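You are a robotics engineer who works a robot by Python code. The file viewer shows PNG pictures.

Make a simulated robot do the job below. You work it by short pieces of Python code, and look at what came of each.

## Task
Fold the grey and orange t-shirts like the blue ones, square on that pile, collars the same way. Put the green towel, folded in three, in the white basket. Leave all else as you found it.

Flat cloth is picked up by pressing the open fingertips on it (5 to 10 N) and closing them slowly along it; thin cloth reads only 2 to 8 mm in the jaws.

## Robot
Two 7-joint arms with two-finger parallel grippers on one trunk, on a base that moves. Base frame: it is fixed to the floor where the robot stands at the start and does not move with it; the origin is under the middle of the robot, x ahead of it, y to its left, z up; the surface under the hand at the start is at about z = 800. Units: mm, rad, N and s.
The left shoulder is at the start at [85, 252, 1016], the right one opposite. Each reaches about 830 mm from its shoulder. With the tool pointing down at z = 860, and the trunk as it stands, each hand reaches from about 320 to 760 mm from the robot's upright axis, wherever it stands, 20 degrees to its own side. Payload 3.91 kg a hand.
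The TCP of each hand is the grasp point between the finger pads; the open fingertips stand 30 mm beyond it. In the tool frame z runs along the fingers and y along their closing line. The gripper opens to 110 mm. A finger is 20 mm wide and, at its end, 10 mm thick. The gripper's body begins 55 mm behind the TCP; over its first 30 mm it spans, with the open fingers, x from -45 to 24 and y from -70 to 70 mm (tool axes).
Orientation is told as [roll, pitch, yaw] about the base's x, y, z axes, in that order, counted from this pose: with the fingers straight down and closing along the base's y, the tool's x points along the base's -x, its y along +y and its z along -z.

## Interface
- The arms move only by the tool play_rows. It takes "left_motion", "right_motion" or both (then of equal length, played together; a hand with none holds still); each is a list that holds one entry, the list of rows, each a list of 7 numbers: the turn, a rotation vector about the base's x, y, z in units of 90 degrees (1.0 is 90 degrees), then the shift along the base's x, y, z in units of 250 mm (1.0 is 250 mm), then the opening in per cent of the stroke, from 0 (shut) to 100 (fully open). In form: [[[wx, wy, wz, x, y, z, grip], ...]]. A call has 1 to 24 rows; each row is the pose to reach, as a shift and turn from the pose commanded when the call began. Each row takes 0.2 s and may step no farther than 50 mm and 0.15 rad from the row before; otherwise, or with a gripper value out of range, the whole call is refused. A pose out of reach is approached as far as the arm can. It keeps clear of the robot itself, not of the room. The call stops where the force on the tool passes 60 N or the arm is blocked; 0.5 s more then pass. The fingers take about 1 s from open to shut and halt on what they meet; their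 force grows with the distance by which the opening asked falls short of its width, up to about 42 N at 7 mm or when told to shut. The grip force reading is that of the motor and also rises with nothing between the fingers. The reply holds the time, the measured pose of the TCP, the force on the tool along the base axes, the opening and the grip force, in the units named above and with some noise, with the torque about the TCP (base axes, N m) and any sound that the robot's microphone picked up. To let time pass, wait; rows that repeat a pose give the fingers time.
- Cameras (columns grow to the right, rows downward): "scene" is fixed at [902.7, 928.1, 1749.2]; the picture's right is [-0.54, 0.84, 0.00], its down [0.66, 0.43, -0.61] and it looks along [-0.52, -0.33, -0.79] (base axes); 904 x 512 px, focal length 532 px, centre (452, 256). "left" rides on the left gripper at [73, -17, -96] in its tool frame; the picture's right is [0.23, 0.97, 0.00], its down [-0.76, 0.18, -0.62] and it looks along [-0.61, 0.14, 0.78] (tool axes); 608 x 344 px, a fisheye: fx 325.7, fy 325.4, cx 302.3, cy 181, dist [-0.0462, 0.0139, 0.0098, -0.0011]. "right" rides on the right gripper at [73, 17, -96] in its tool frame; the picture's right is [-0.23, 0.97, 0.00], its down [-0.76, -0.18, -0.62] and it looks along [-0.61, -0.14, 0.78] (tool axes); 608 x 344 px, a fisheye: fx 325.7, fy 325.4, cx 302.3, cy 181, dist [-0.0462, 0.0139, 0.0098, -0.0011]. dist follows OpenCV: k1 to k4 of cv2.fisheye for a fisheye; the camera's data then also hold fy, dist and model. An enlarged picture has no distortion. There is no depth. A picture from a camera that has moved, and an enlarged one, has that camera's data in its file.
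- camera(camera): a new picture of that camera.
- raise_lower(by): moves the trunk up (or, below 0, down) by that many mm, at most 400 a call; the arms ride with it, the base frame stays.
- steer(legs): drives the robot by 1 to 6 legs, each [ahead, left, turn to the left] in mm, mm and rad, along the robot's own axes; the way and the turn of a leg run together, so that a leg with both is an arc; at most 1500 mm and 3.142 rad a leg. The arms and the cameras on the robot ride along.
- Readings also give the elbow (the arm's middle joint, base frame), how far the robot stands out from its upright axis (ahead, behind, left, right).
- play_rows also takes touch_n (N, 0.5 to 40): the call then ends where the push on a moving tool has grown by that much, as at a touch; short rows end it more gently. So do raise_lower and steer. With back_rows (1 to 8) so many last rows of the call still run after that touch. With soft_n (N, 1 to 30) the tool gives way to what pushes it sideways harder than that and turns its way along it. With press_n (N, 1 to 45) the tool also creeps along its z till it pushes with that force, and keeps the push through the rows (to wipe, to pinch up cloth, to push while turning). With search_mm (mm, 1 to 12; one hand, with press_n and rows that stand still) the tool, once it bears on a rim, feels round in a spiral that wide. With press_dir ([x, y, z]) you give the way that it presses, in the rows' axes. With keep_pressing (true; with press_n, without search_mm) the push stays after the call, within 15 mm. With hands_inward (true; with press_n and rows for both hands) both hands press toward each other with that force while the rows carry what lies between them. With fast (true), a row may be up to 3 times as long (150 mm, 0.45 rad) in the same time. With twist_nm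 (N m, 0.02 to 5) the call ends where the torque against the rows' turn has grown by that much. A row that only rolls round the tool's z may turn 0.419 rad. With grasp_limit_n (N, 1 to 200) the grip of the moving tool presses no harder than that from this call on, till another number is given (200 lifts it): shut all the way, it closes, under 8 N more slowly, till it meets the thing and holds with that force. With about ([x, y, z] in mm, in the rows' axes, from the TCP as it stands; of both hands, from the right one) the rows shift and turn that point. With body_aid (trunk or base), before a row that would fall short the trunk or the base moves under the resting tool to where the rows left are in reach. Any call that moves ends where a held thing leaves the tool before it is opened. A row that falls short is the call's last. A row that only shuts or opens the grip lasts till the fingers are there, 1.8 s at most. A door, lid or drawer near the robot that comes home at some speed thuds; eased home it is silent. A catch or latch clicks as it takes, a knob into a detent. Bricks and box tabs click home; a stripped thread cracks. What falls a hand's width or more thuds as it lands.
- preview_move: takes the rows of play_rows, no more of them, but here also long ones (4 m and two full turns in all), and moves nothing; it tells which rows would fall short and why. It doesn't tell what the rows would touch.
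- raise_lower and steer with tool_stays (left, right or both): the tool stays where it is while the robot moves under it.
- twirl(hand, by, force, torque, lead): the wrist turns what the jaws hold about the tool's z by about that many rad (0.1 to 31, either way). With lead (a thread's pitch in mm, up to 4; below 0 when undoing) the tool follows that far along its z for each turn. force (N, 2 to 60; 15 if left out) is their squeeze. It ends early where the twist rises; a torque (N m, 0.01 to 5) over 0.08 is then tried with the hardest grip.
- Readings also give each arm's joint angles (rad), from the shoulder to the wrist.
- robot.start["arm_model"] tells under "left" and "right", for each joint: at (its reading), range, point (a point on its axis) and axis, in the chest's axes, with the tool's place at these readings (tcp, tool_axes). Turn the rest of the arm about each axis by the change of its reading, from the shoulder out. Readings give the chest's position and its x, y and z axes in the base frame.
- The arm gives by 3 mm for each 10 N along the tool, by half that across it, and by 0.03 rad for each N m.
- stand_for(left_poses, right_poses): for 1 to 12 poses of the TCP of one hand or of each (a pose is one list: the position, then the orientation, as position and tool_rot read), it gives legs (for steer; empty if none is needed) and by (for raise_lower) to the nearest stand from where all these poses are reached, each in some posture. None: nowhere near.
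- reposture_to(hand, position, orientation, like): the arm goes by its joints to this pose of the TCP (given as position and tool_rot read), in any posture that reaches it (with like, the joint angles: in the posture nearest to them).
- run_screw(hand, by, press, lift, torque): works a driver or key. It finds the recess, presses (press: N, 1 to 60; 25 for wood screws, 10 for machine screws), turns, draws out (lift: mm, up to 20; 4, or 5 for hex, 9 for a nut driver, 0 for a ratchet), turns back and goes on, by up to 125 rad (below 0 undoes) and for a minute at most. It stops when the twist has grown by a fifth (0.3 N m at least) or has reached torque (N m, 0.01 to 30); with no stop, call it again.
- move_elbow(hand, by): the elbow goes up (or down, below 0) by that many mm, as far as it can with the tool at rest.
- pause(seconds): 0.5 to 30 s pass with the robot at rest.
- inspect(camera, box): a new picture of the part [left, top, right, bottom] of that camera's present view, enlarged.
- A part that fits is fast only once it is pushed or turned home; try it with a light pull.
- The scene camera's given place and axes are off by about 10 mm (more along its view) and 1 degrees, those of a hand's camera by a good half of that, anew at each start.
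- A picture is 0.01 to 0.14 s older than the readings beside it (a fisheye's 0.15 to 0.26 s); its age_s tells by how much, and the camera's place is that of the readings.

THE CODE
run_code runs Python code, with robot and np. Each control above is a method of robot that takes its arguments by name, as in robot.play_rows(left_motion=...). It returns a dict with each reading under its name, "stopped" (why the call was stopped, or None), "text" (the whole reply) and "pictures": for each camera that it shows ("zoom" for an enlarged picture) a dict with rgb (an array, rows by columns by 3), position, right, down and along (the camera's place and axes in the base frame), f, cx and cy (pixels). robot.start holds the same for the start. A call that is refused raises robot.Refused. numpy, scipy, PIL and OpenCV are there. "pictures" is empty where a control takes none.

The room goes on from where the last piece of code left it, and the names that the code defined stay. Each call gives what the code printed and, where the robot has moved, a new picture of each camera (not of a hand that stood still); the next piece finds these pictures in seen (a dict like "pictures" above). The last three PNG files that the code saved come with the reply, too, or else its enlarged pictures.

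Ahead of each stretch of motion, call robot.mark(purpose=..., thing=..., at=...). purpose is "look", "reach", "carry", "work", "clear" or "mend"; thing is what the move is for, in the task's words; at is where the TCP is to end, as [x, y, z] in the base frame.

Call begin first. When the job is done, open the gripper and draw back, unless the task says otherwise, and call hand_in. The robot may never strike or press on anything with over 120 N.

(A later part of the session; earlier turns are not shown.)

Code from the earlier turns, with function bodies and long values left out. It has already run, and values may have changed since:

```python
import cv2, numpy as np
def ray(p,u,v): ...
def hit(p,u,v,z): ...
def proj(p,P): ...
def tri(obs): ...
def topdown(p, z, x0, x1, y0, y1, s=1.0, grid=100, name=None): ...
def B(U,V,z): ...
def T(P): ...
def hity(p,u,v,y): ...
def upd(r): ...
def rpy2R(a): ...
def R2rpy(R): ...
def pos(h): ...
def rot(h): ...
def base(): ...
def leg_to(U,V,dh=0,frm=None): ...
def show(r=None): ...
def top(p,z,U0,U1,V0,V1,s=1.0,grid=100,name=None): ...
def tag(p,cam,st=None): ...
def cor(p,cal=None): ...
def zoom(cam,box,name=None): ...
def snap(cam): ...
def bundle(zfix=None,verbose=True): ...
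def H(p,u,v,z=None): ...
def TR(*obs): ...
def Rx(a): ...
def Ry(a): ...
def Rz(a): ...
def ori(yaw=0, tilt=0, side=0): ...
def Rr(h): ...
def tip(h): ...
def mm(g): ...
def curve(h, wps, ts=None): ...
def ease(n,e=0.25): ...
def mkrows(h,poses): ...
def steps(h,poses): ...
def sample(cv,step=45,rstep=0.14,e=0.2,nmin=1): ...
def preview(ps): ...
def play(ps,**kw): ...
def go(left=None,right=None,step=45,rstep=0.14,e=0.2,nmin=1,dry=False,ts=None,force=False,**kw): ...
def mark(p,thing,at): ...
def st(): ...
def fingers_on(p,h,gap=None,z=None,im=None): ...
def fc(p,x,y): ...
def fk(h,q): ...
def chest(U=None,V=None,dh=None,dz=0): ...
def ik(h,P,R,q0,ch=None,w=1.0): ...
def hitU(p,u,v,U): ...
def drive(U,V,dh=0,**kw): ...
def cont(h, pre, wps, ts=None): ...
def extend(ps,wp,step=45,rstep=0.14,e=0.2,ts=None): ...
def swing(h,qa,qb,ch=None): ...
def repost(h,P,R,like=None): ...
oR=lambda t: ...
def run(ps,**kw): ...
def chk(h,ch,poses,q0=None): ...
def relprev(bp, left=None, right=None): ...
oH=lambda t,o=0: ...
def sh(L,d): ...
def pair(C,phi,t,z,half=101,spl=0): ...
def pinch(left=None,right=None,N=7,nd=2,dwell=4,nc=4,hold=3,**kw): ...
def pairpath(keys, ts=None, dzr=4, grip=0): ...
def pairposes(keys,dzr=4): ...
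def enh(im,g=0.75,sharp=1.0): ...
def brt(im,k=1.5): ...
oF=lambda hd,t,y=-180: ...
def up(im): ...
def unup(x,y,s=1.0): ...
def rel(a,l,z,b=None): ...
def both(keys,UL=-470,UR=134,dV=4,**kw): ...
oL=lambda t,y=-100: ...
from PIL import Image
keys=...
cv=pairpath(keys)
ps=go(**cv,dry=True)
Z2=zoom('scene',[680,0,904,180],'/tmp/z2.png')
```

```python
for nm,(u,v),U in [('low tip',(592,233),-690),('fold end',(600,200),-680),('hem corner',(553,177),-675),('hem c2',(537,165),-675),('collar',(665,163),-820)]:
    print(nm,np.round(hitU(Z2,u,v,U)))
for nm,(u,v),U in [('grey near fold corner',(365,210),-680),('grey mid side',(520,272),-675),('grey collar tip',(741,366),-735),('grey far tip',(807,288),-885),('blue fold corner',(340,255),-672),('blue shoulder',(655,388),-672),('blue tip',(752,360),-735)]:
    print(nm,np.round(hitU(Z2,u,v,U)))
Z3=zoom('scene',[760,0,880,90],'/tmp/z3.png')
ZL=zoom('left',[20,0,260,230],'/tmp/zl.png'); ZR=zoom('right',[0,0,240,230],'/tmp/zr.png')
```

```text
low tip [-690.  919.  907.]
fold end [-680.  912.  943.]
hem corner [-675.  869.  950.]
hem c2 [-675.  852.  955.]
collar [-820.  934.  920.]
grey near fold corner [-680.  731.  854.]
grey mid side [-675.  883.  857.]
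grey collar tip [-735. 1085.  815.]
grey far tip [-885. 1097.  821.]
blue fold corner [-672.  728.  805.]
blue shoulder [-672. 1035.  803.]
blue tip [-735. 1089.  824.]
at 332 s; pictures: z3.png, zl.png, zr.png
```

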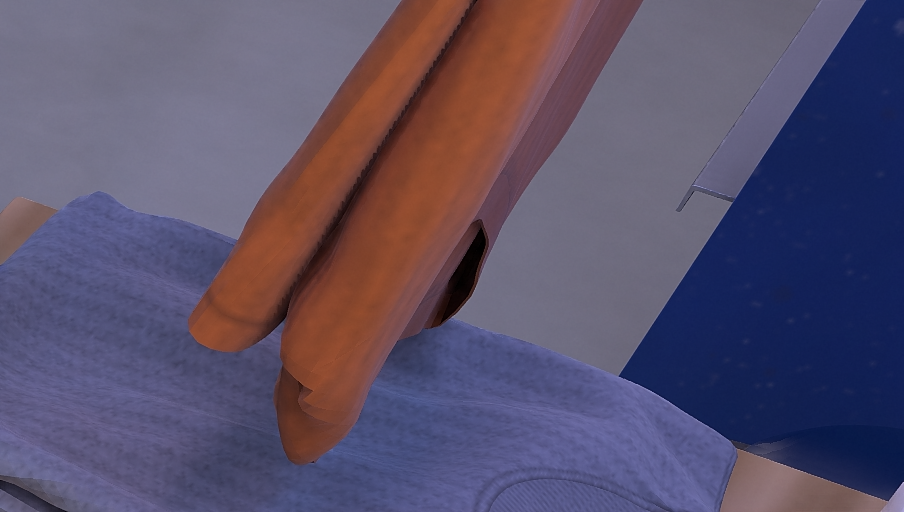

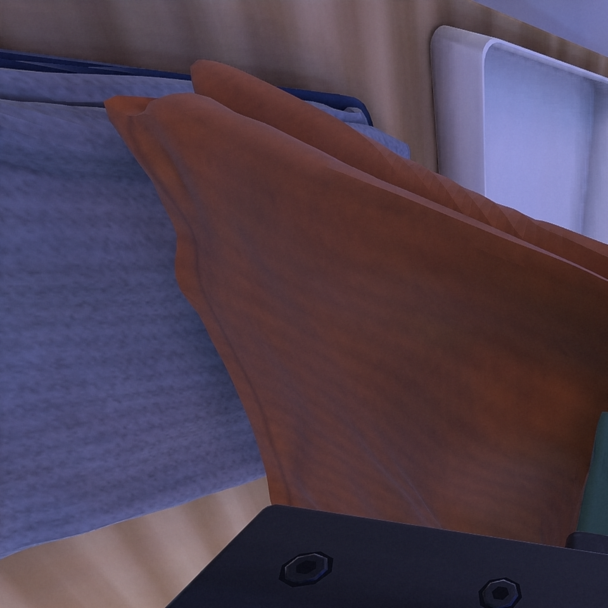

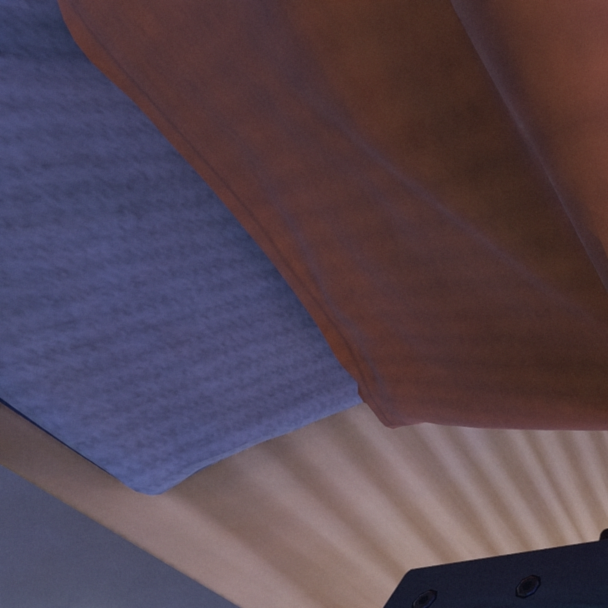

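```python
print('grey near right corner',H(ZR,145,492,850), 'right edge',H(ZR,300,420,852))
print('blue left edge',H(ZL,20,52,803),H(ZL,355,100,803),'grey left edge',H(ZL,20,70,850),H(ZL,180,80,850))
print('basket',H(ZL,436,30,800),H(ZL,490,42,895))
print('tri grey corner',TR((ZR,145,492),(Z2,365,212)))
print('tri hem corner',TR((ZR,390,427),(Z2,553,177)))
print(H(ZL,106,103,950),H(ZL,200,62,920))
```

```text
grey near right corner [-678.8  728.8  850. ] right edge [-675.1  826.4  852. ]
blue left edge [-936.2  871.2  803. ] [-940.3 1053.7  803. ] grey left edge [-934.7  857.3  850. ] [-941.   920.8  850. ]
basket [-1002.2  1139.2   800. ] [-1004.4  1113.7   895. ]
tri grey corner (array([-679.5,  730.3,  852.3]), array([1.3, 1.3]))
tri hem corner (array([-665.9,  862.2,  952.8]), array([7.8, 7.8]))
[-941.6  855.3  950. ] [-958.7  905.1  920. ]
at 332 s; pictures: none, as the robot has not moved
```

```python
keys=[(-815,877,90.7,58,1228,110),(-810,980,90,62,1228,110),(-808,1050,90,67,1216,110),(-808,1062,90,68,1180,110)]
go(**pairpath(keys),step=32); print(st())
Z2=zoom('scene',[740,0,904,180],'/tmp/z2.png')
```

```text
NOTE ["left joints allow a turn about the tool's z of: [2.269, -4.363]", "right joints allow a turn about the tool's z of: [4.014, -2.269]"]
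left tip [-919.1 1061.3 1179.6] z [0.0, 0.93, -0.37] y [-0.0, 0.37, 0.93] F [ 0.  -0.2 -0.2] gap 6.8 gf 28.5 q [2.52, 0.14, -1.41, 0.8, 0.92, -1.03, -0.8] elb [-1080.   623.  1142.]
right tip [-698.  1061.3 1184.4] z [-0.0, 0.93, -0.37] y [-0.0, 0.37, 0.93] F [ 0.4 -0.2 -1. ] gap 6.8 gf 28.5 q [2.53, 0.17, -1.41, 0.83, -2.24, 1.05, -0.79] elb [-534.  626. 1144.]
base [-809.5  226.6    0.7] chest [-808.9  297.  1033.8] t 335.3 trunk [-283.0, 231.0]
None
at 335 s; pictures: scene, right, left, z2.png
```

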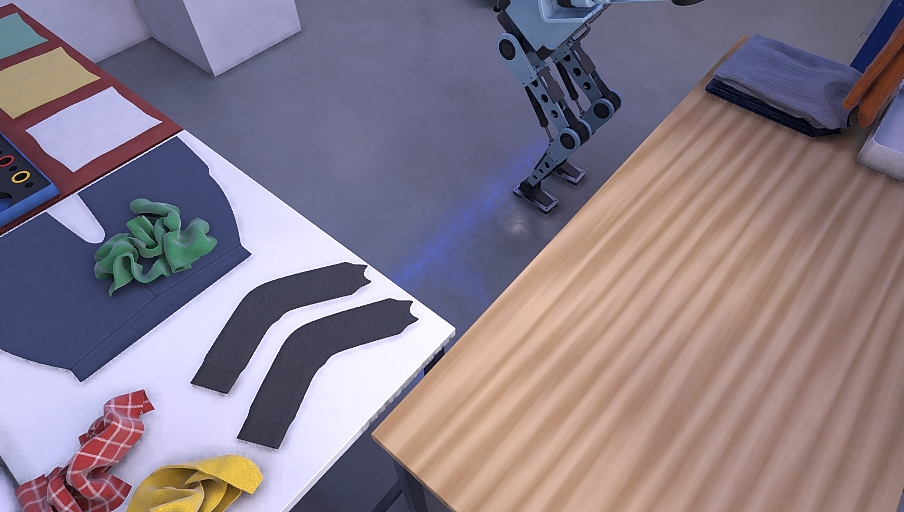

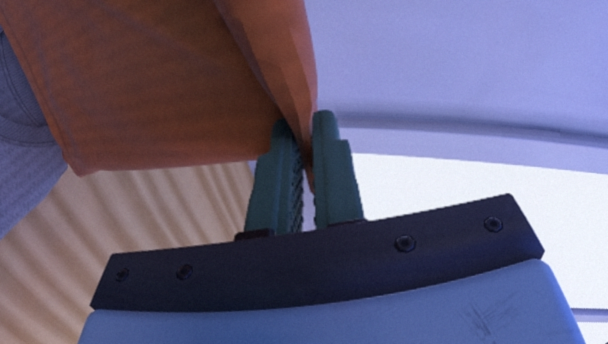

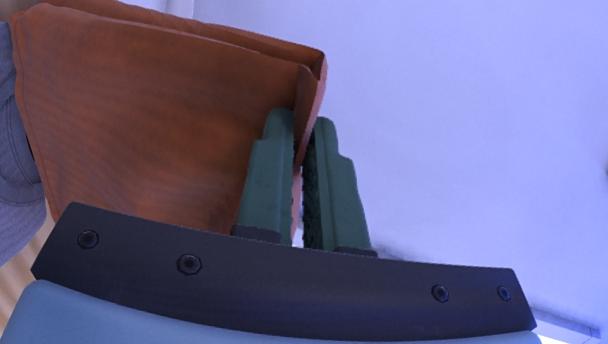

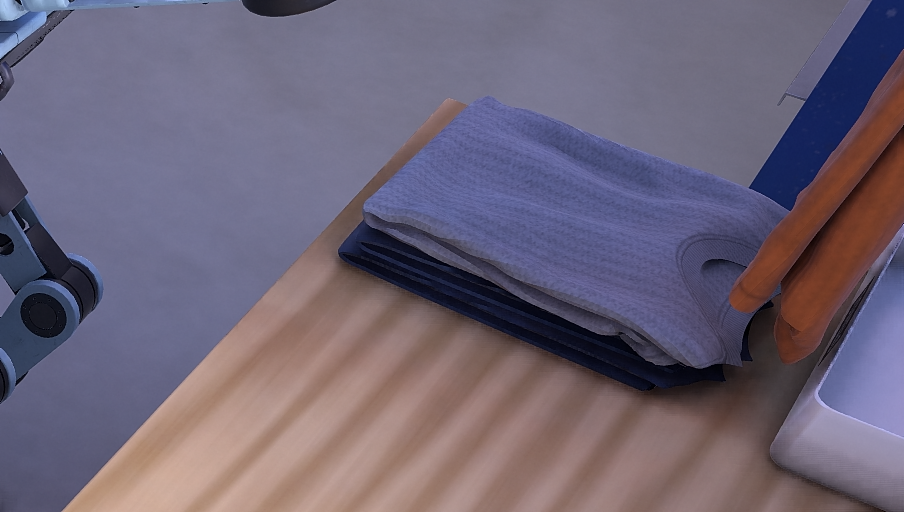

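```python
keys=[(-808,1062,90,68,1180,110),(-808,1052,90,68,1145,110),(-808,1033,90,68,1122,110),(-808,1003,90,68,1099,110),(-808,938,90,68,1044,110),(-808,850,90,68,965,110),(-808,790,90,68,912,110),(-808,762,90,68,888,110)]
go(**pairpath(keys),step=28); print(st())
Z2=zoom('scene',[690,10,904,170],'/tmp/z2.png')
```

```text
NOTE ["left joints allow a turn about the tool's z of: [4.014, -4.363]", "right joints allow a turn about the tool's z of: [2.793, -4.014]"]
left tip [-917.2  762.2  888.1] z [-0.01, 0.93, -0.37] y [0.0, 0.37, 0.93] F [-0.1  0.4  0.5] gap 6.8 gf 28.9 q [2.13, 0.57, -1.74, 2.39, 0.25, -1.77, 0.19] elb [-1219.   605.  1006.]
right tip [-697.8  762.1  892.5] z [-0.0, 0.93, -0.37] y [-0.0, 0.37, 0.93] F [-0.1  0.7 -0.4] gap 6.8 gf 27.9 q [2.22, 0.59, -1.81, 2.42, -2.84, 1.75, 0.26] elb [-399.  609. 1030.]
base [-809.5  226.6    0.7] chest [-808.8  297.1 1033.4] t 341.0 trunk [-283.0, 231.0]
None
at 341 s; pictures: scene, right, left, z2.png
```

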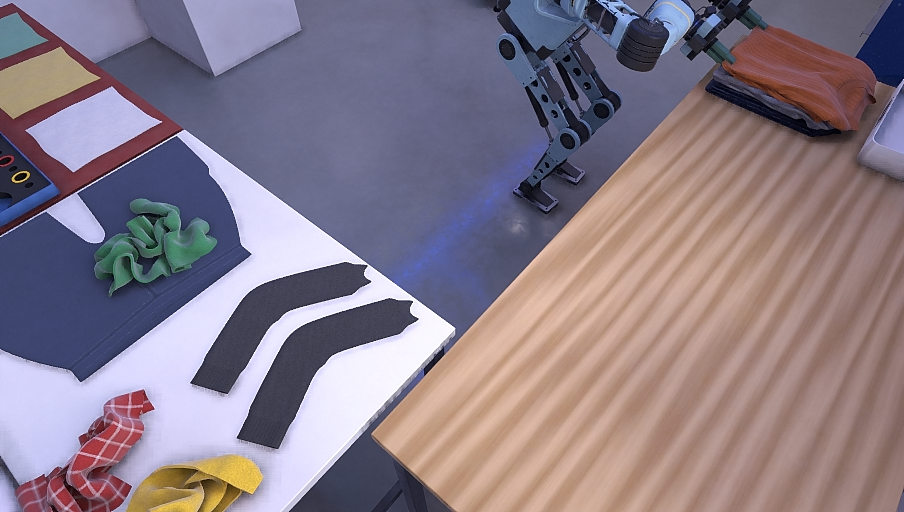

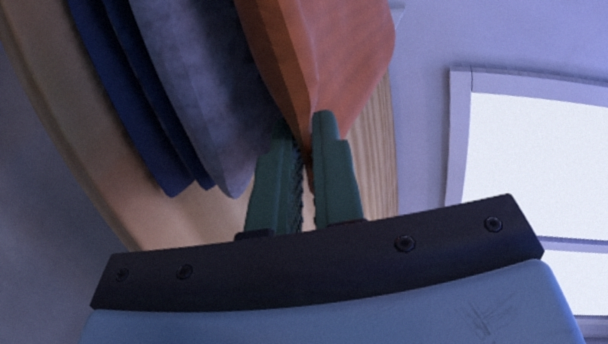

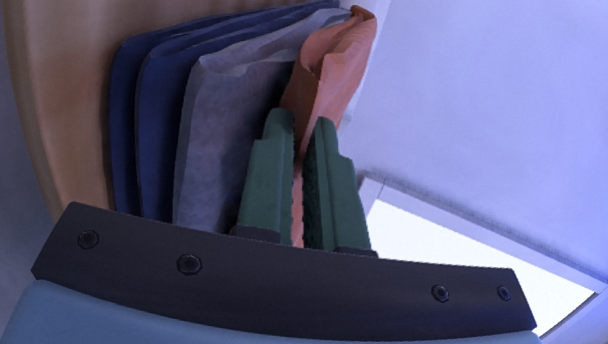

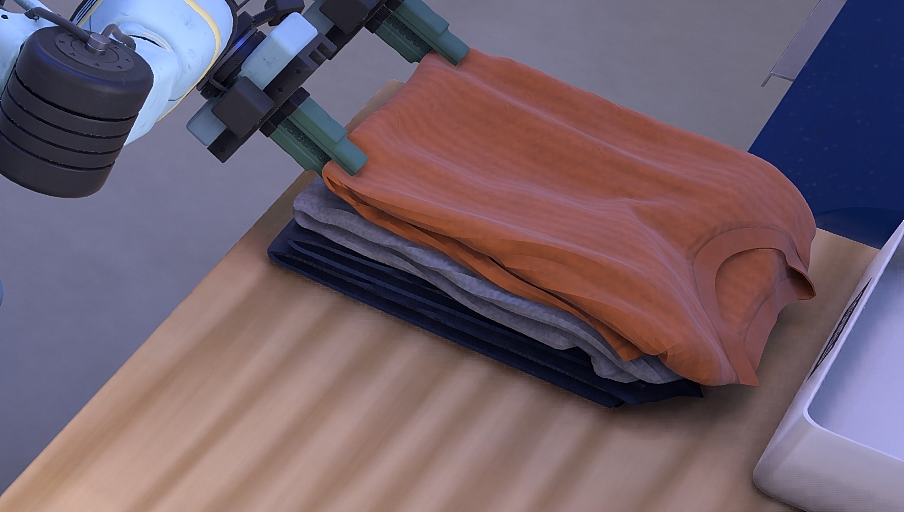

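```python
for nm,(u,v),U in [('orange fold corner',(324,172),-668),('grey fold corner',(294,205),-679),('blue',(268,255),-672),('or collar tip',(757,386),-735),('or far tip',(815,296),-880),('blue shoulder',(615,405),-672),('or shoulder',(700,383),-690),('or hem',(628,358),-670)]:
    print(nm,np.round(hitU(Z2,u,v,U)))
```

```text
orange fold corner [-668.  742.  896.]
grey fold corner [-679.  728.  853.]
blue [-672.  727.  805.]
or collar tip [-735. 1109.  821.]
or far tip [-880. 1111.  827.]
blue shoulder [-672. 1030.  799.]
or shoulder [-690. 1072.  833.]
or hem [-670. 1018.  842.]
at 341 s; pictures: none, as the robot has not moved
```

```python
go(**pairpath([(-808,762,90,68,888,110),(-808,746,90,68,879,110)]),step=8)
mark('clear','orange t-shirt',(-808,660,940))
ps=pairposes([(-808,746,90,68,882,110,mm(17)),(-808,742,90,68,886,110,mm(23)),(-808,728,90,67,889,110,mm(24)),(-808,708,90,65,895,110,mm(24)),(-808,685,90,61,908,112,mm(24))])
(PL,RL),(PR,RR)=pair((-808,690),90,35,985,150)
ps=extend(ps,dict(left=[(PL,RL,mm(30))],right=[(PR,RR,mm(30))]))
run(ps); print(st())
Z2=zoom('scene',[690,10,904,170],'/tmp/z2.png')
```

```text
NOTE ["left joints allow a turn about the tool's z of: [4.189, -4.363]", "right joints allow a turn about the tool's z of: [2.618, -4.014]"]
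left hand would fall short: row 4, 5, 6, 7, 8 (row 4: joint 4 at its end (1 is at the shoulder); short by 14.0 mm and 0.017 rad; another posture of the arm reaches the last pose; with body_aid the robot looks for a place from which the rows are in reach)
right hand would fall short: row 4, 5, 6, 7, 8, 9 (row 4: joint 4 at its end (1 is at the shoulder); short by 21.0 mm and 0.035 rad; another posture of the arm reaches the last pose; with body_aid the robot looks for a place from which the rows are in reach)
Traceback (most recent call last):
  File "code145", line 6, in <module>
    run(ps); print(st())
    ~~~^^^^
  File "code41", line 4, in run
    if 'every row is in reach' not in t: print(t); raise RuntimeError('not moved')
                                                   ^^^^^^^^^^^^^^^^^^^^^^^^^^^^^^^
RuntimeError: not moved
at 346 s; pictures: scene, right, left
```

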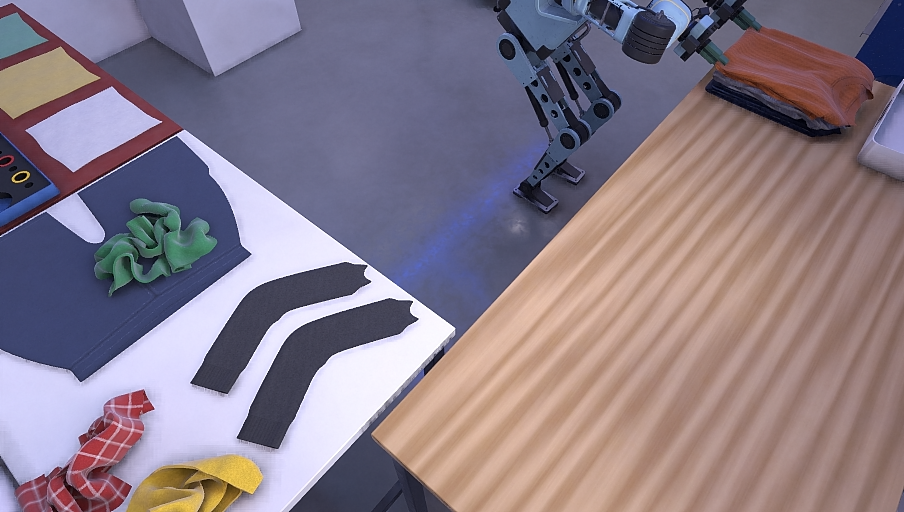

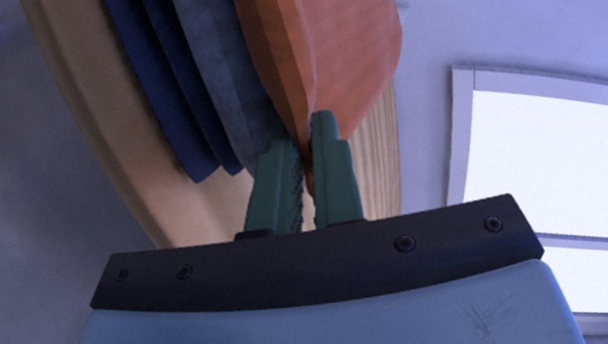

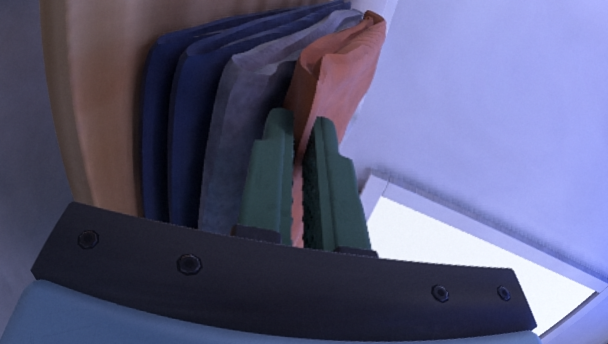

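```python
ps=pairposes([(-808,746,90,68,882,110,mm(17)),(-808,742,90,68,886,110,mm(23)),(-808,733,90,67,888,110,mm(24))])
run(ps)
drive(-809.5,140,0.7); print(st())
Z2=zoom('scene',[690,10,904,170],'/tmp/z2.png')
```

```text
NOTE ["left joints allow a turn about the tool's z of: [4.014, -4.363]", "right joints allow a turn about the tool's z of: [2.793, -4.014]"]
left tip [-919.   645.5  887.7] z [-0.0, 0.92, -0.39] y [0.0, 0.39, 0.92] F [-0.   0.1  0.4] gap 22.7 gf 0.0 q [2.13, 0.56, -1.74, 2.48, 0.28, -1.86, 0.23] elb [-1215.   520.  1006.]
right tip [-698.1  645.8  891.8] z [0.0, 0.92, -0.39] y [-0.0, 0.39, 0.92] F [ 0.4  0.1 -0.7] gap 22.7 gf 0.0 q [2.38, 0.52, -1.95, 2.5, -2.74, 1.79, 0.45] elb [-418.  528. 1075.]
base [-810.1  143.8    0.5] chest [-808.7  210.2 1034.6] t 352.6 trunk [-284.0, 231.0]
None
at 353 s; pictures: scene, right, left, z2.png
```

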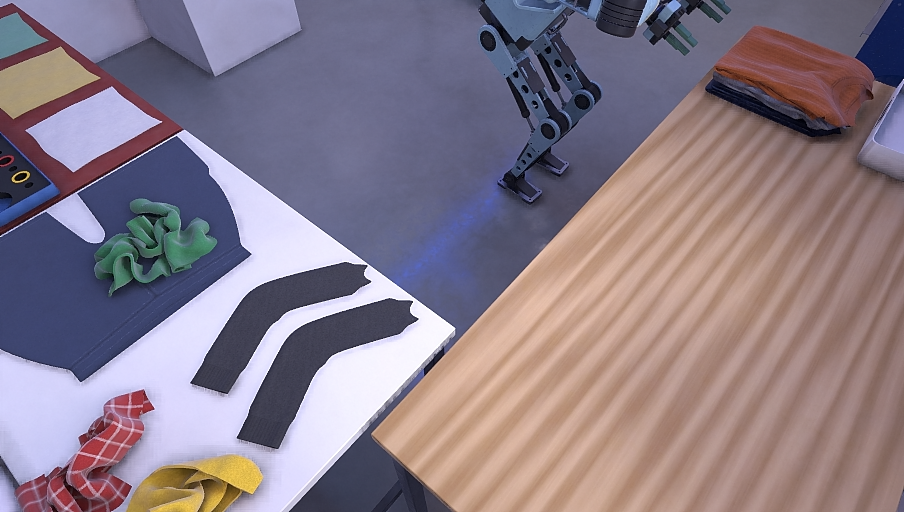

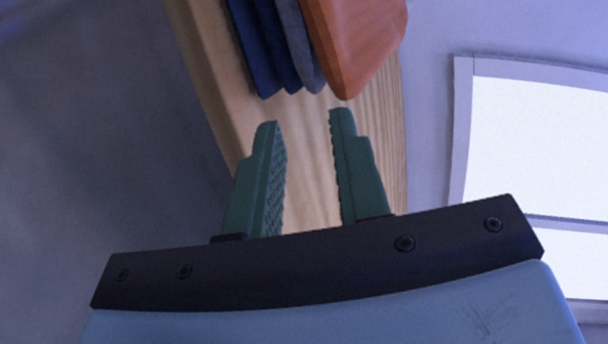

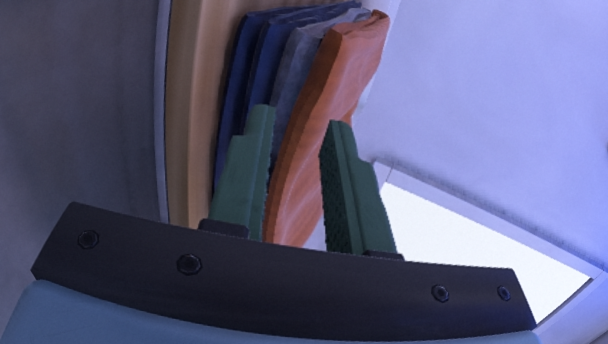

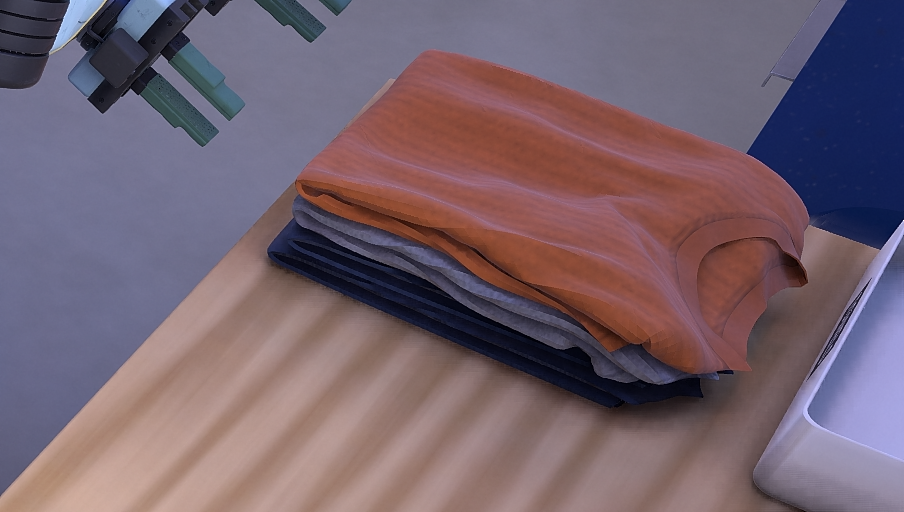

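```python
for nm,(u,v),U in [('orange fold corner',(297,186),-666),('or collar tip',(750,370),-735),('or far tip',(807,284),-880)]:
    print(nm,np.round(hitU(Z2,u,v,U)))
print('far-left fold corner',H(Z2,424,51,880))
ZL=zoom('left',[190,0,430,200],'/tmp/zl.png'); ZR=zoom('right',[190,0,430,140],'/tmp/zr.png')
Zt=zoom('scene',[70,185,240,305],'/tmp/zt.png')
```

```text
orange fold corner [-666.  727.  877.]
or collar tip [-735. 1098.  832.]
or far tip [-880. 1101.  834.]
far-left fold corner [-939.4  727.2  880. ]
at 353 s; pictures: zl.png, zr.png, zt.png
```

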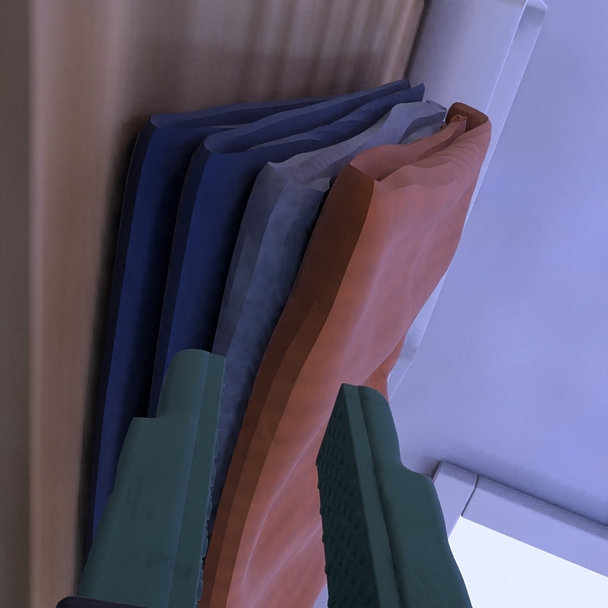

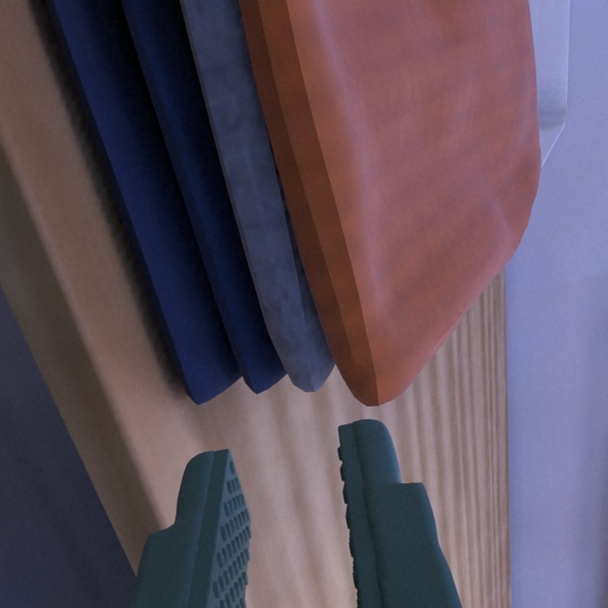

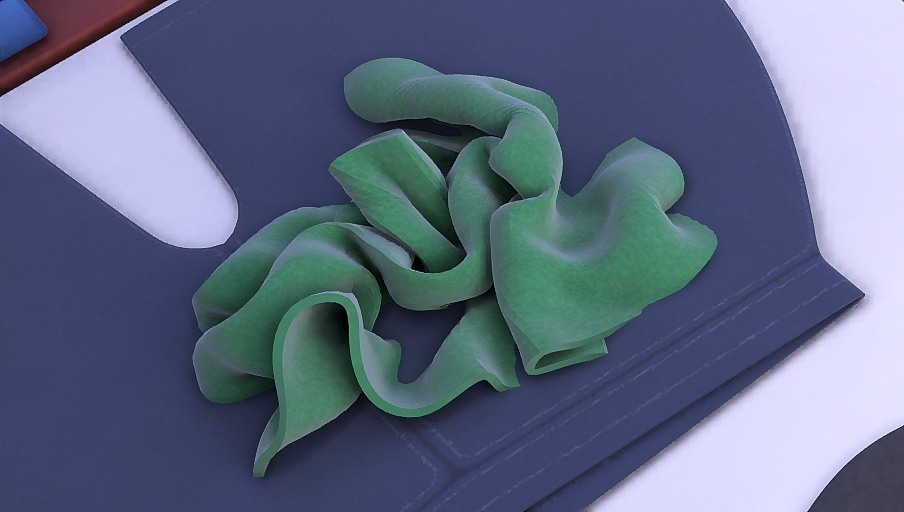

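```python
Zt1=zoom('scene',[90,235,190,300],'/tmp/zt1.png')
Zt2=zoom('scene',[135,205,225,275],'/tmp/zt2.png')
im=top(cor(Zt),805,450,850,-200,200,2.2,50,'/tmp/t.png')
for nm,(u,v),z in [('A',(258,475),802),('B',(510,388),802),('C',(605,345),805),('arch',(320,297),850)]:
    print(nm,H(Zt,u,v,z))
```

```text
A [785.5  83.  802. ]
B [677.  131.1 802. ]
C [631.3 147.1 805. ]
arch [712.5  56.6 850. ]
at 353 s; pictures: zt1.png, zt2.png, t.png
```

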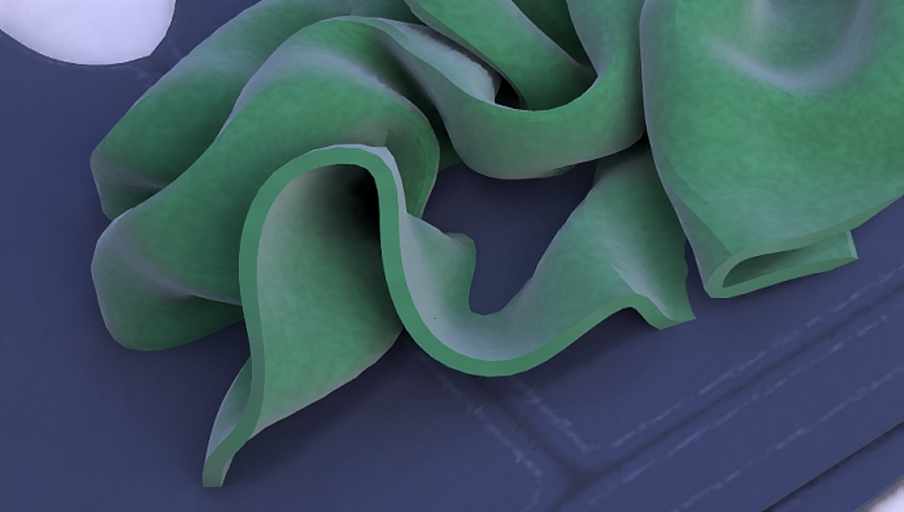

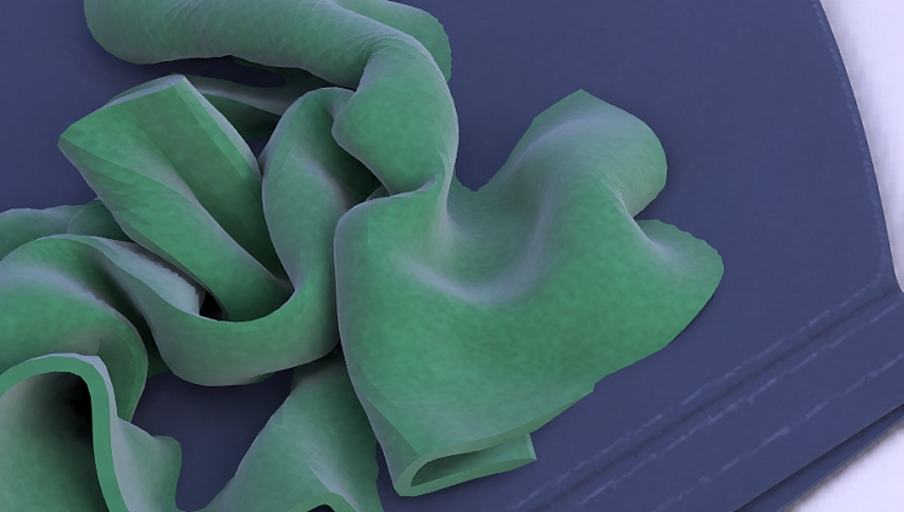

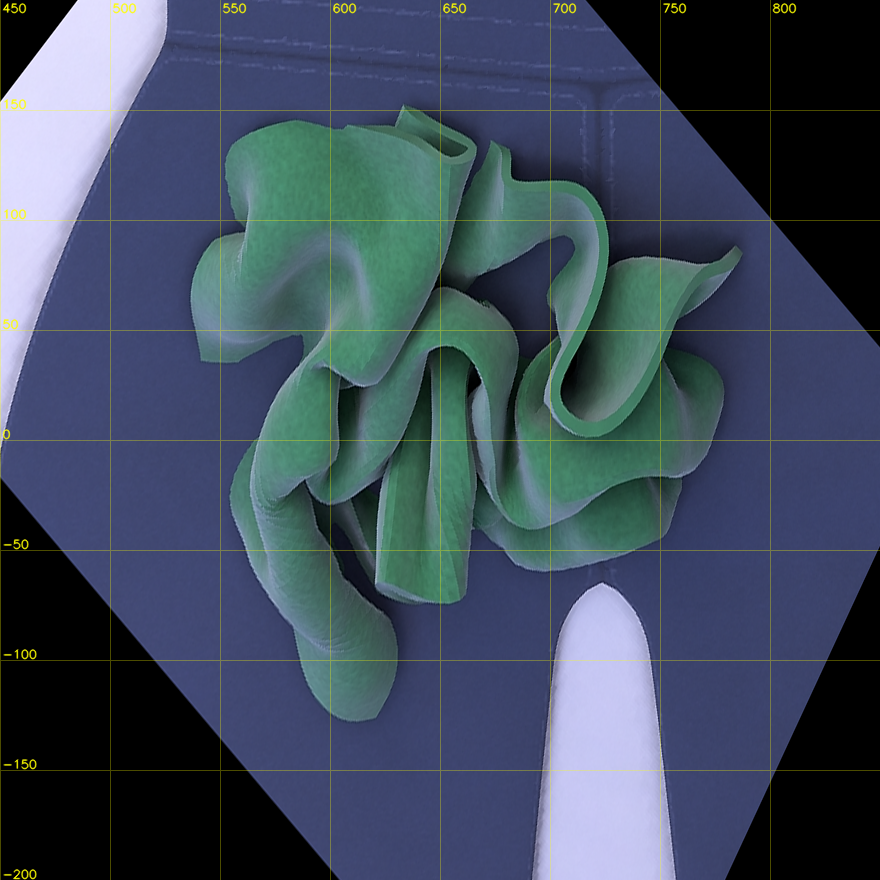

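```python
def relpose(bp,P,R):
    b=base(); D=Rz(b[2]-bp[2])
    return np.array([b[0],b[1],0])+D@(np.array(P,float)-[bp[0],bp[1],0]),D@R
BP=(200,100,-90)
PL,RL=relpose(BP,(640,275,945),ori(-120)); PR,RR=relpose(BP,(765,60,945),ori(-50))
print(PL,PR)
mark('reach','green towel',(770,70,820))
ps=go(left=[((PL+tip('left'))/2+[0,0,25],None),(PL,RL,mm(32))] if False else [(PL,RL,mm(32))],right=[((-740,655,945),Rx(40)@ori(-50),mm(28)),(PR,RR,mm(32))],dry=True)
```

```text
[-988.8  582.3  945. ] [-774.9  709.2  945. ]
rows 23 every row is in reach
at 353 s; pictures: scene
```

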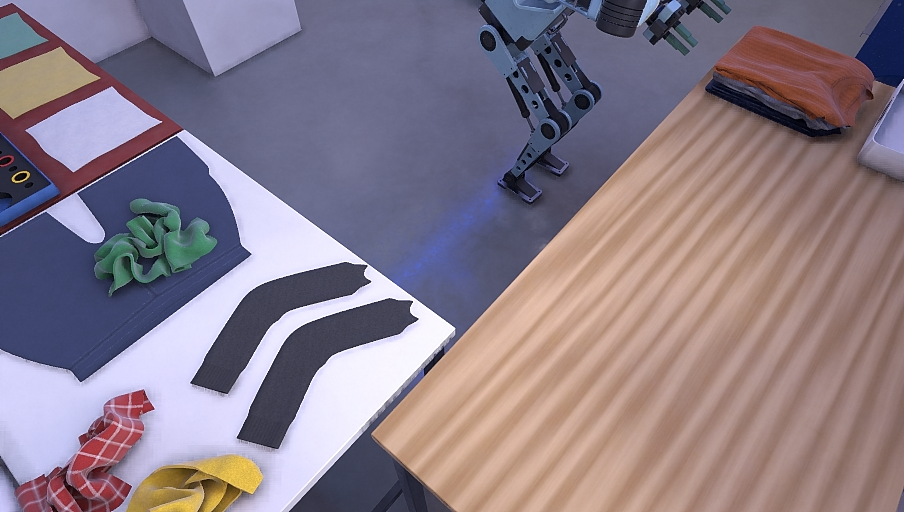

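```python
PL,RL=relpose(BP,(630,235,945),ori(-180)); PR,RR=relpose(BP,(765,25,945),ori(-180))
go(left=[(PL,RL,mm(32))],right=[((-710,660,935),oL(40,-90),mm(28)),(PR,RR,mm(32))])
drive(*BP); print(st())
Lc=snap('left'); Rc=snap('right')
```

```text
NOTE ["left joints allow a turn about the tool's z of: [2.793, -3.316]", "right joints allow a turn about the tool's z of: [3.84, -2.443]"]
NOTE ['cut short: leg 1']
left tip [628.2 221.1 945.1] z [0.0, -0.0, -1.0] y [1.0, -0.01, 0.0] F [-0.1  0.4  0.5] gap 31.7 gf 0.1 q [2.4, 0.64, -1.39, 2.02, 1.88, -1.77, -0.15] elb [ 560.  514. 1095.]
right tip [759.7   9.3 945.2] z [-0.0, -0.0, -1.0] y [1.0, -0.02, -0.0] F [-0.2 -0.9 -0.2] gap 31.7 gf 0.0 q [2.46, 0.32, -1.58, 1.37, -1.32, 1.7, -0.49] elb [ 587. -241. 1117.]
base [194.7  89.6 -90.7] chest [ 262.1   90.4 1035.6] t 363.0 trunk [-285.0, 230.0]
None
at 363 s; pictures: scene, right, left
```

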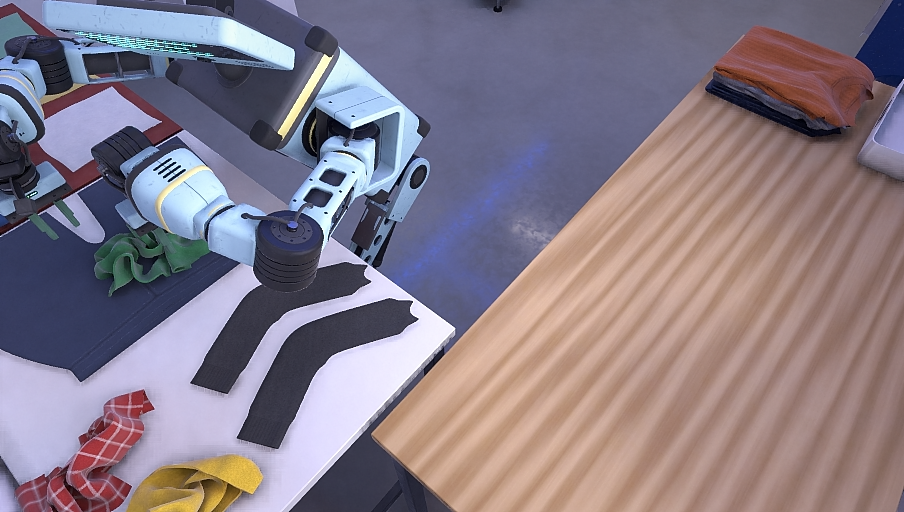

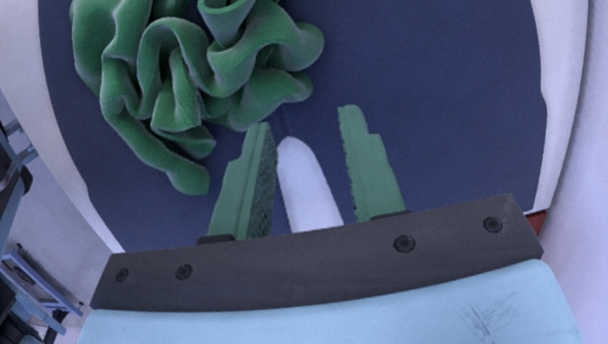

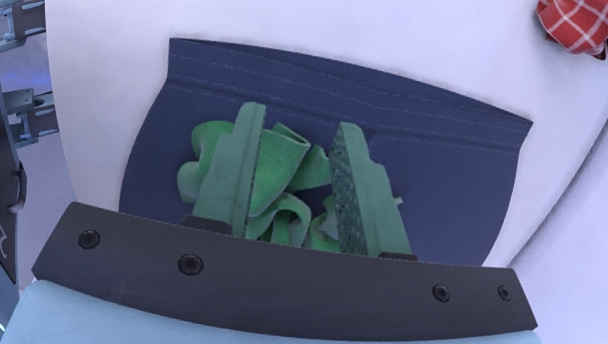

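```python
print(robot.pause.__doc__ if hasattr(robot.pause,'__doc__') else '')
ZL=zoom('left',[250,100,420,260],'/tmp/zl.png'); ZR=zoom('right',[60,0,340,200],'/tmp/zr.png')
Zt3=zoom('scene',[90,225,190,300],'/tmp/zt3.png')
```

```text
None
at 363 s; pictures: zl.png, zr.png, zt3.png
```

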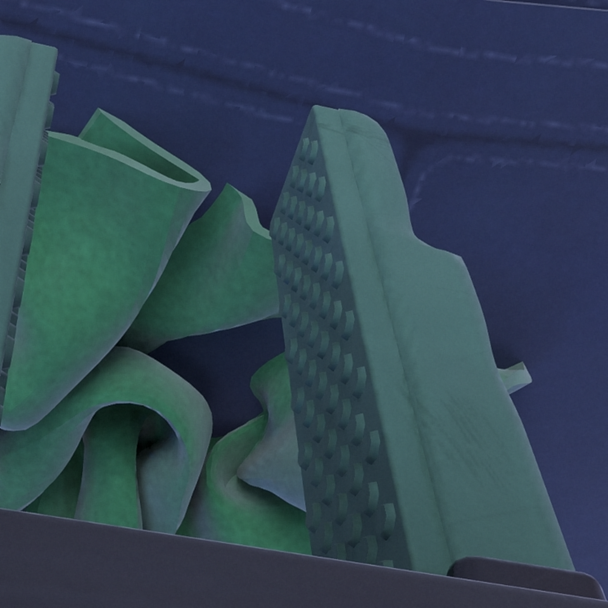

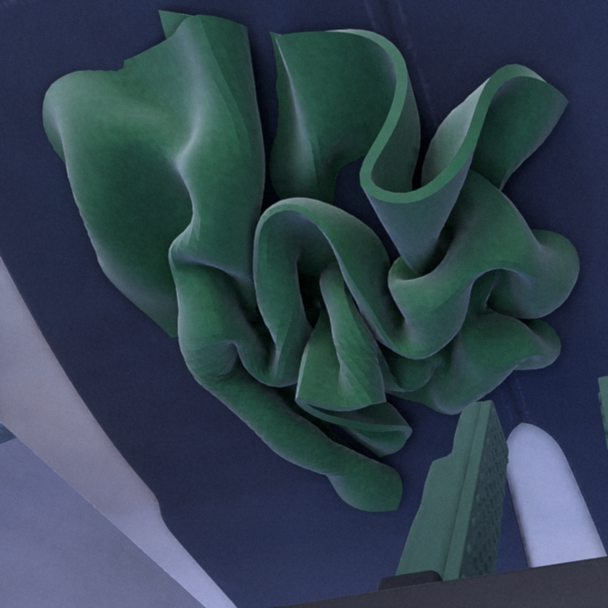

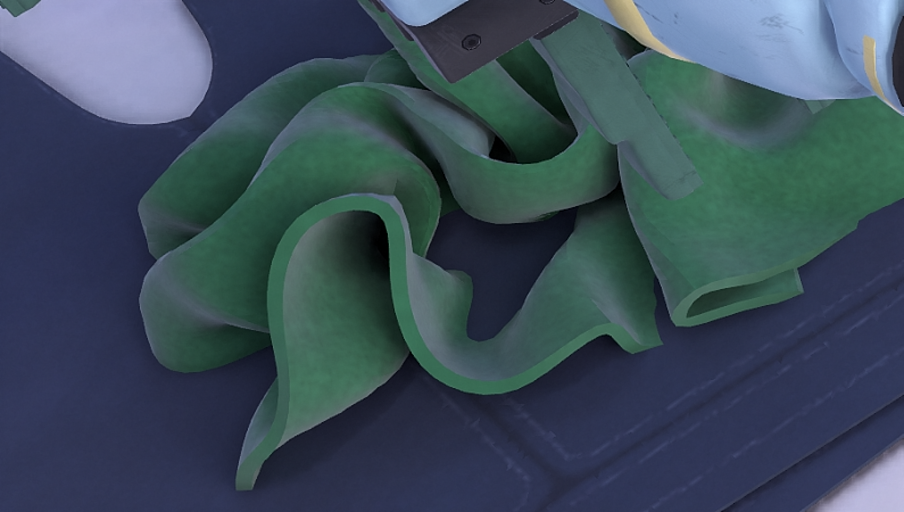

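```python
eR=np.array([(274,34),(300,33),(340,31),(368,35),(390,52),(402,85),(394,118),(378,148),(367,172),(372,190),(395,198),(425,192),(450,172),(468,138),(482,100),(497,77),(515,69),(535,76),(552,88),(566,100)],float)
eS=np.array([(660,342),(635,349),(610,329),(580,342),(545,372),(490,387),(445,375),(415,340),(402,290),(400,235),(385,207),(355,201),(315,213),(285,245),(275,300),(280,360),(282,420),(265,452),(248,470),(245,488)],float)
from scipy.interpolate import interp1d
def dens(e,n):
    d=np.r_[0,np.cumsum(np.linalg.norm(np.diff(e,axis=0),axis=1))]; s=np.linspace(0,d[-1],n); return interp1d(d,e,axis=0)(s)
dS=dens(eS,200)
for u,v in eR:
    out=[]
    rs=[TR((ZR,u,v),(Zt3,a,b)) for a,b in dS]
    e=np.array([r[1].max() for r in rs])
    for i in range(200):
        if (i==0 or e[i]<=e[i-1]) and (i==199 or e[i]<=e[i+1]) and e[i]<5 and 790<rs[i][0][2]<900: out.append((i,np.round(rs[i][0]).tolist(),round(e[i],1)))
    print((u,v),out)
print('A tip L/S',TR((ZL,527,372),(Zt3,245,488)),'B L/S',TR((ZL,228,185),(Zt3,660,344)),'B L/R',TR((ZL,228,185),(ZR,272,33)),'C',TR((ZL,99,110),(ZR,160,12)),TR((ZL,99,110),(Zt3,803,291)))
```

```text
(np.float64(274.0), np.float64(34.0)) [(0, [672.0, 133.0, 804.0], np.float64(1.7)), (14, [679.0, 130.0, 818.0], np.float64(3.2)), (106, [708.0, 116.0, 895.0], np.float64(1.2))]
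(np.float64(300.0), np.float64(33.0)) [(7, [680.0, 130.0, 804.0], np.float64(0.5)), (17, [685.0, 128.0, 815.0], np.float64(0.2)), (100, [710.0, 116.0, 885.0], np.float64(0.0))]
(np.float64(340.0), np.float64(31.0)) [(31, [700.0, 125.0, 813.0], np.float64(0.0)), (88, [717.0, 116.0, 869.0], np.float64(0.1))]
(np.float64(368.0), np.float64(35.0)) [(41, [710.0, 121.0, 812.0], np.float64(0.0)), (79, [721.0, 115.0, 855.0], np.float64(0.1)), (133, [732.0, 109.0, 897.0], np.float64(0.1))]
(np.float64(390.0), np.float64(52.0)) [(47, [716.0, 115.0, 809.0], np.float64(0.0)), (74, [724.0, 111.0, 843.0], np.float64(0.1)), (136, [735.0, 105.0, 892.0], np.float64(0.1))]
(np.float64(402.0), np.float64(85.0)) [(45, [713.0, 105.0, 798.0], np.float64(0.2)), (75, [723.0, 102.0, 836.0], np.float64(0.1)), (135, [734.0, 98.0, 886.0], np.float64(0.1))]
(np.float64(394.0), np.float64(118.0)) [(85, [717.0, 93.0, 843.0], np.float64(0.2)), (129, [727.0, 91.0, 882.0], np.float64(0.0))]
(np.float64(378.0), np.float64(148.0)) [(96, [709.0, 86.0, 851.0], np.float64(0.2)), (119, [717.0, 85.0, 876.0], np.float64(0.1))]
(np.float64(367.0), np.float64(172.0)) [(106, [705.0, 80.0, 861.0], np.float64(0.6))]
(np.float64(372.0), np.float64(190.0)) [(106, [704.0, 74.0, 856.0], np.float64(1.7))]
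(np.float64(395.0), np.float64(198.0)) [(102, [706.0, 68.0, 843.0], np.float64(0.0)), (114, [711.0, 69.0, 859.0], np.float64(0.1))]
(np.float64(425.0), np.float64(192.0)) [(88, [714.0, 66.0, 821.0], np.float64(0.1)), (127, [724.0, 68.0, 862.0], np.float64(0.0))]
(np.float64(450.0), np.float64(172.0)) [(71, [723.0, 69.0, 798.0], np.float64(0.1)), (138, [735.0, 72.0, 860.0], np.float64(0.2))]
(np.float64(468.0), np.float64(138.0)) [(148, [744.0, 80.0, 856.0], np.float64(0.2))]
(np.float64(482.0), np.float64(100.0)) [(160, [752.0, 90.0, 848.0], np.float64(0.0))]
(np.float64(497.0), np.float64(77.0)) [(170, [759.0, 95.0, 840.0], np.float64(0.1))]
(np.float64(515.0), np.float64(69.0)) [(179, [766.0, 96.0, 829.0], np.float64(0.0))]
(np.float64(535.0), np.float64(76.0)) [(186, [772.0, 92.0, 820.0], np.float64(0.1))]
(np.float64(552.0), np.float64(88.0)) [(191, [778.0, 87.0, 812.0], np.float64(0.2))]
(np.float64(566.0), np.float64(100.0)) [(196, [783.0, 82.0, 804.0], np.float64(0.1))]
A tip L/S (array([785.9,  74.2, 794.5]), array([1.3, 1.3])) B L/S (array([671. , 117. , 784.2]), array([1., 1.])) B L/R (array([667.8, 131.6, 804.1]), array([2.1, 2.1])) C (array([627.5, 148.3, 805.4]), array([2.1, 2.1])) (array([628.6, 133.8, 784. ]), array([1.8, 1.8]))
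at 363 s; pictures: none, as the robot has not moved
```

```python
def mkR(z,y):
    z=np.array(z,float); z/=np.linalg.norm(z); y=np.array(y,float); y-=z*(y@z); y/=np.linalg.norm(y); return np.c_[np.cross(y,z),y,z]
RA=mkR((-0.19,-0.72,-0.67),(0.967,-0.25,0)); GA=np.array([762,83,819.])
print(np.round(RA,2), np.round(Rr('left'),2))
mark('reach','green towel corner',GA)
ps=go(left=[((730,190,915),mkR((-0.1,-0.45,-0.89),(0.99,-0.13,0)),mm(30)),(GA-52*RA[:,2],RA,mm(30))],right=[((660,40,935),ori(-262),mm(36))],dry=True)
print(preview({'left':[(GA-52*RA[:,2],RA,30),(GA,RA,30)],'right':[ps['right'][-1]]*2}))
```

```text
[[ 0.2  1.  -0.2]
 [ 0.7 -0.2 -0.7]
 [-0.7 -0.  -0.7]] [[ 0.  1.  0.]
 [ 1. -0. -0.]
 [ 0.  0. -1.]]
rows 13 every row is in reach
every row is in reach
at 363 s; pictures: scene
```

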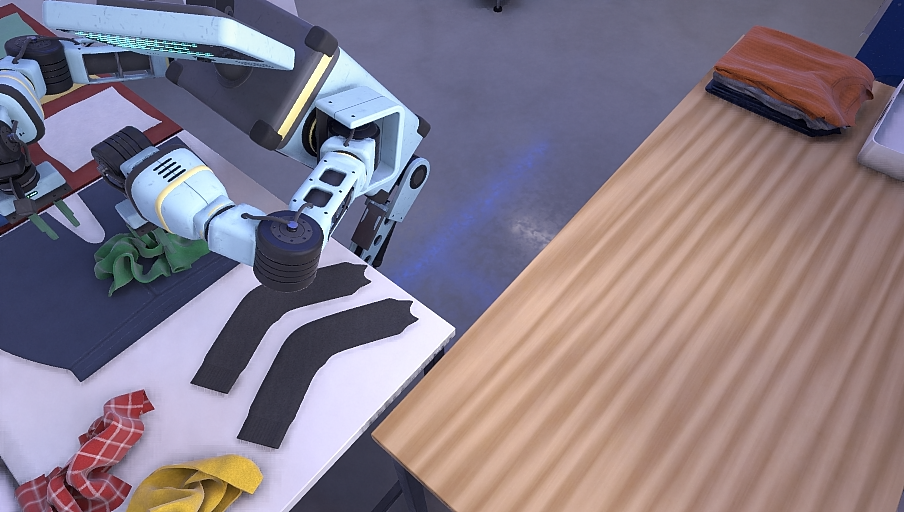

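```python
play(ps); print(st())
ZL=zoom('left',[200,20,420,220]); 
def proj_pts(p,P):
    return proj(cor(p),np.array([B(*x) for x in P]))
im=ZL['rgb'].copy()
edge=[(783,82,804),(778,87,812),(772,92,820),(766,96,829),(759,95,840),(752,90,848),(744,80,856),(735,72,860)]
for u,v in proj_pts(ZL,edge): cv2.circle(im,(int(u),int(v)),3,(255,0,0),-1)
for sg in(1,-1):
    C=[GA+RA@np.array([x,sg*y,0]) for x,y in((10,15),(-10,15),(-10,25),(10,25))]
    cv2.polylines(im,[np.round(proj_pts(ZL,C)).astype(np.int32)],True,(255,255,0),1)
Image.fromarray(im).save('/tmp/zl.png')
ZR=zoom('right',[150,0,450,230],'/tmp/zr.png')
```

```text
NOTE ["left joints allow a turn about the tool's z of: [1.92, -4.363]", "right joints allow a turn about the tool's z of: [1.92, -4.189]"]
left tip [771.7 120.1 853.6] z [-0.19, -0.72, -0.67] y [0.97, -0.26, -0.01] F [-0.1  0.2  0.6] gap 31.7 gf 0.1 q [1.9, 0.5, -1.19, 1.36, 2.0, -1.32, -1.06] elb [581. 474. 953.]
right tip [660.2  40.2 934.6] z [0.0, 0.0, -1.0] y [0.14, -0.99, -0.0] F [-0.3 -0.7  0.2] gap 34.9 gf 0.1 q [2.58, 0.36, -1.67, 1.76, -1.18, 1.54, 1.23] elb [ 570. -256. 1150.]
base [194.8  89.5 -90.7] chest [ 262.3   90.1 1035.3] t 366.8 trunk [-285.0, 230.0]
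None
at 367 s; pictures: scene, right, left, zl.png, zr.png
```

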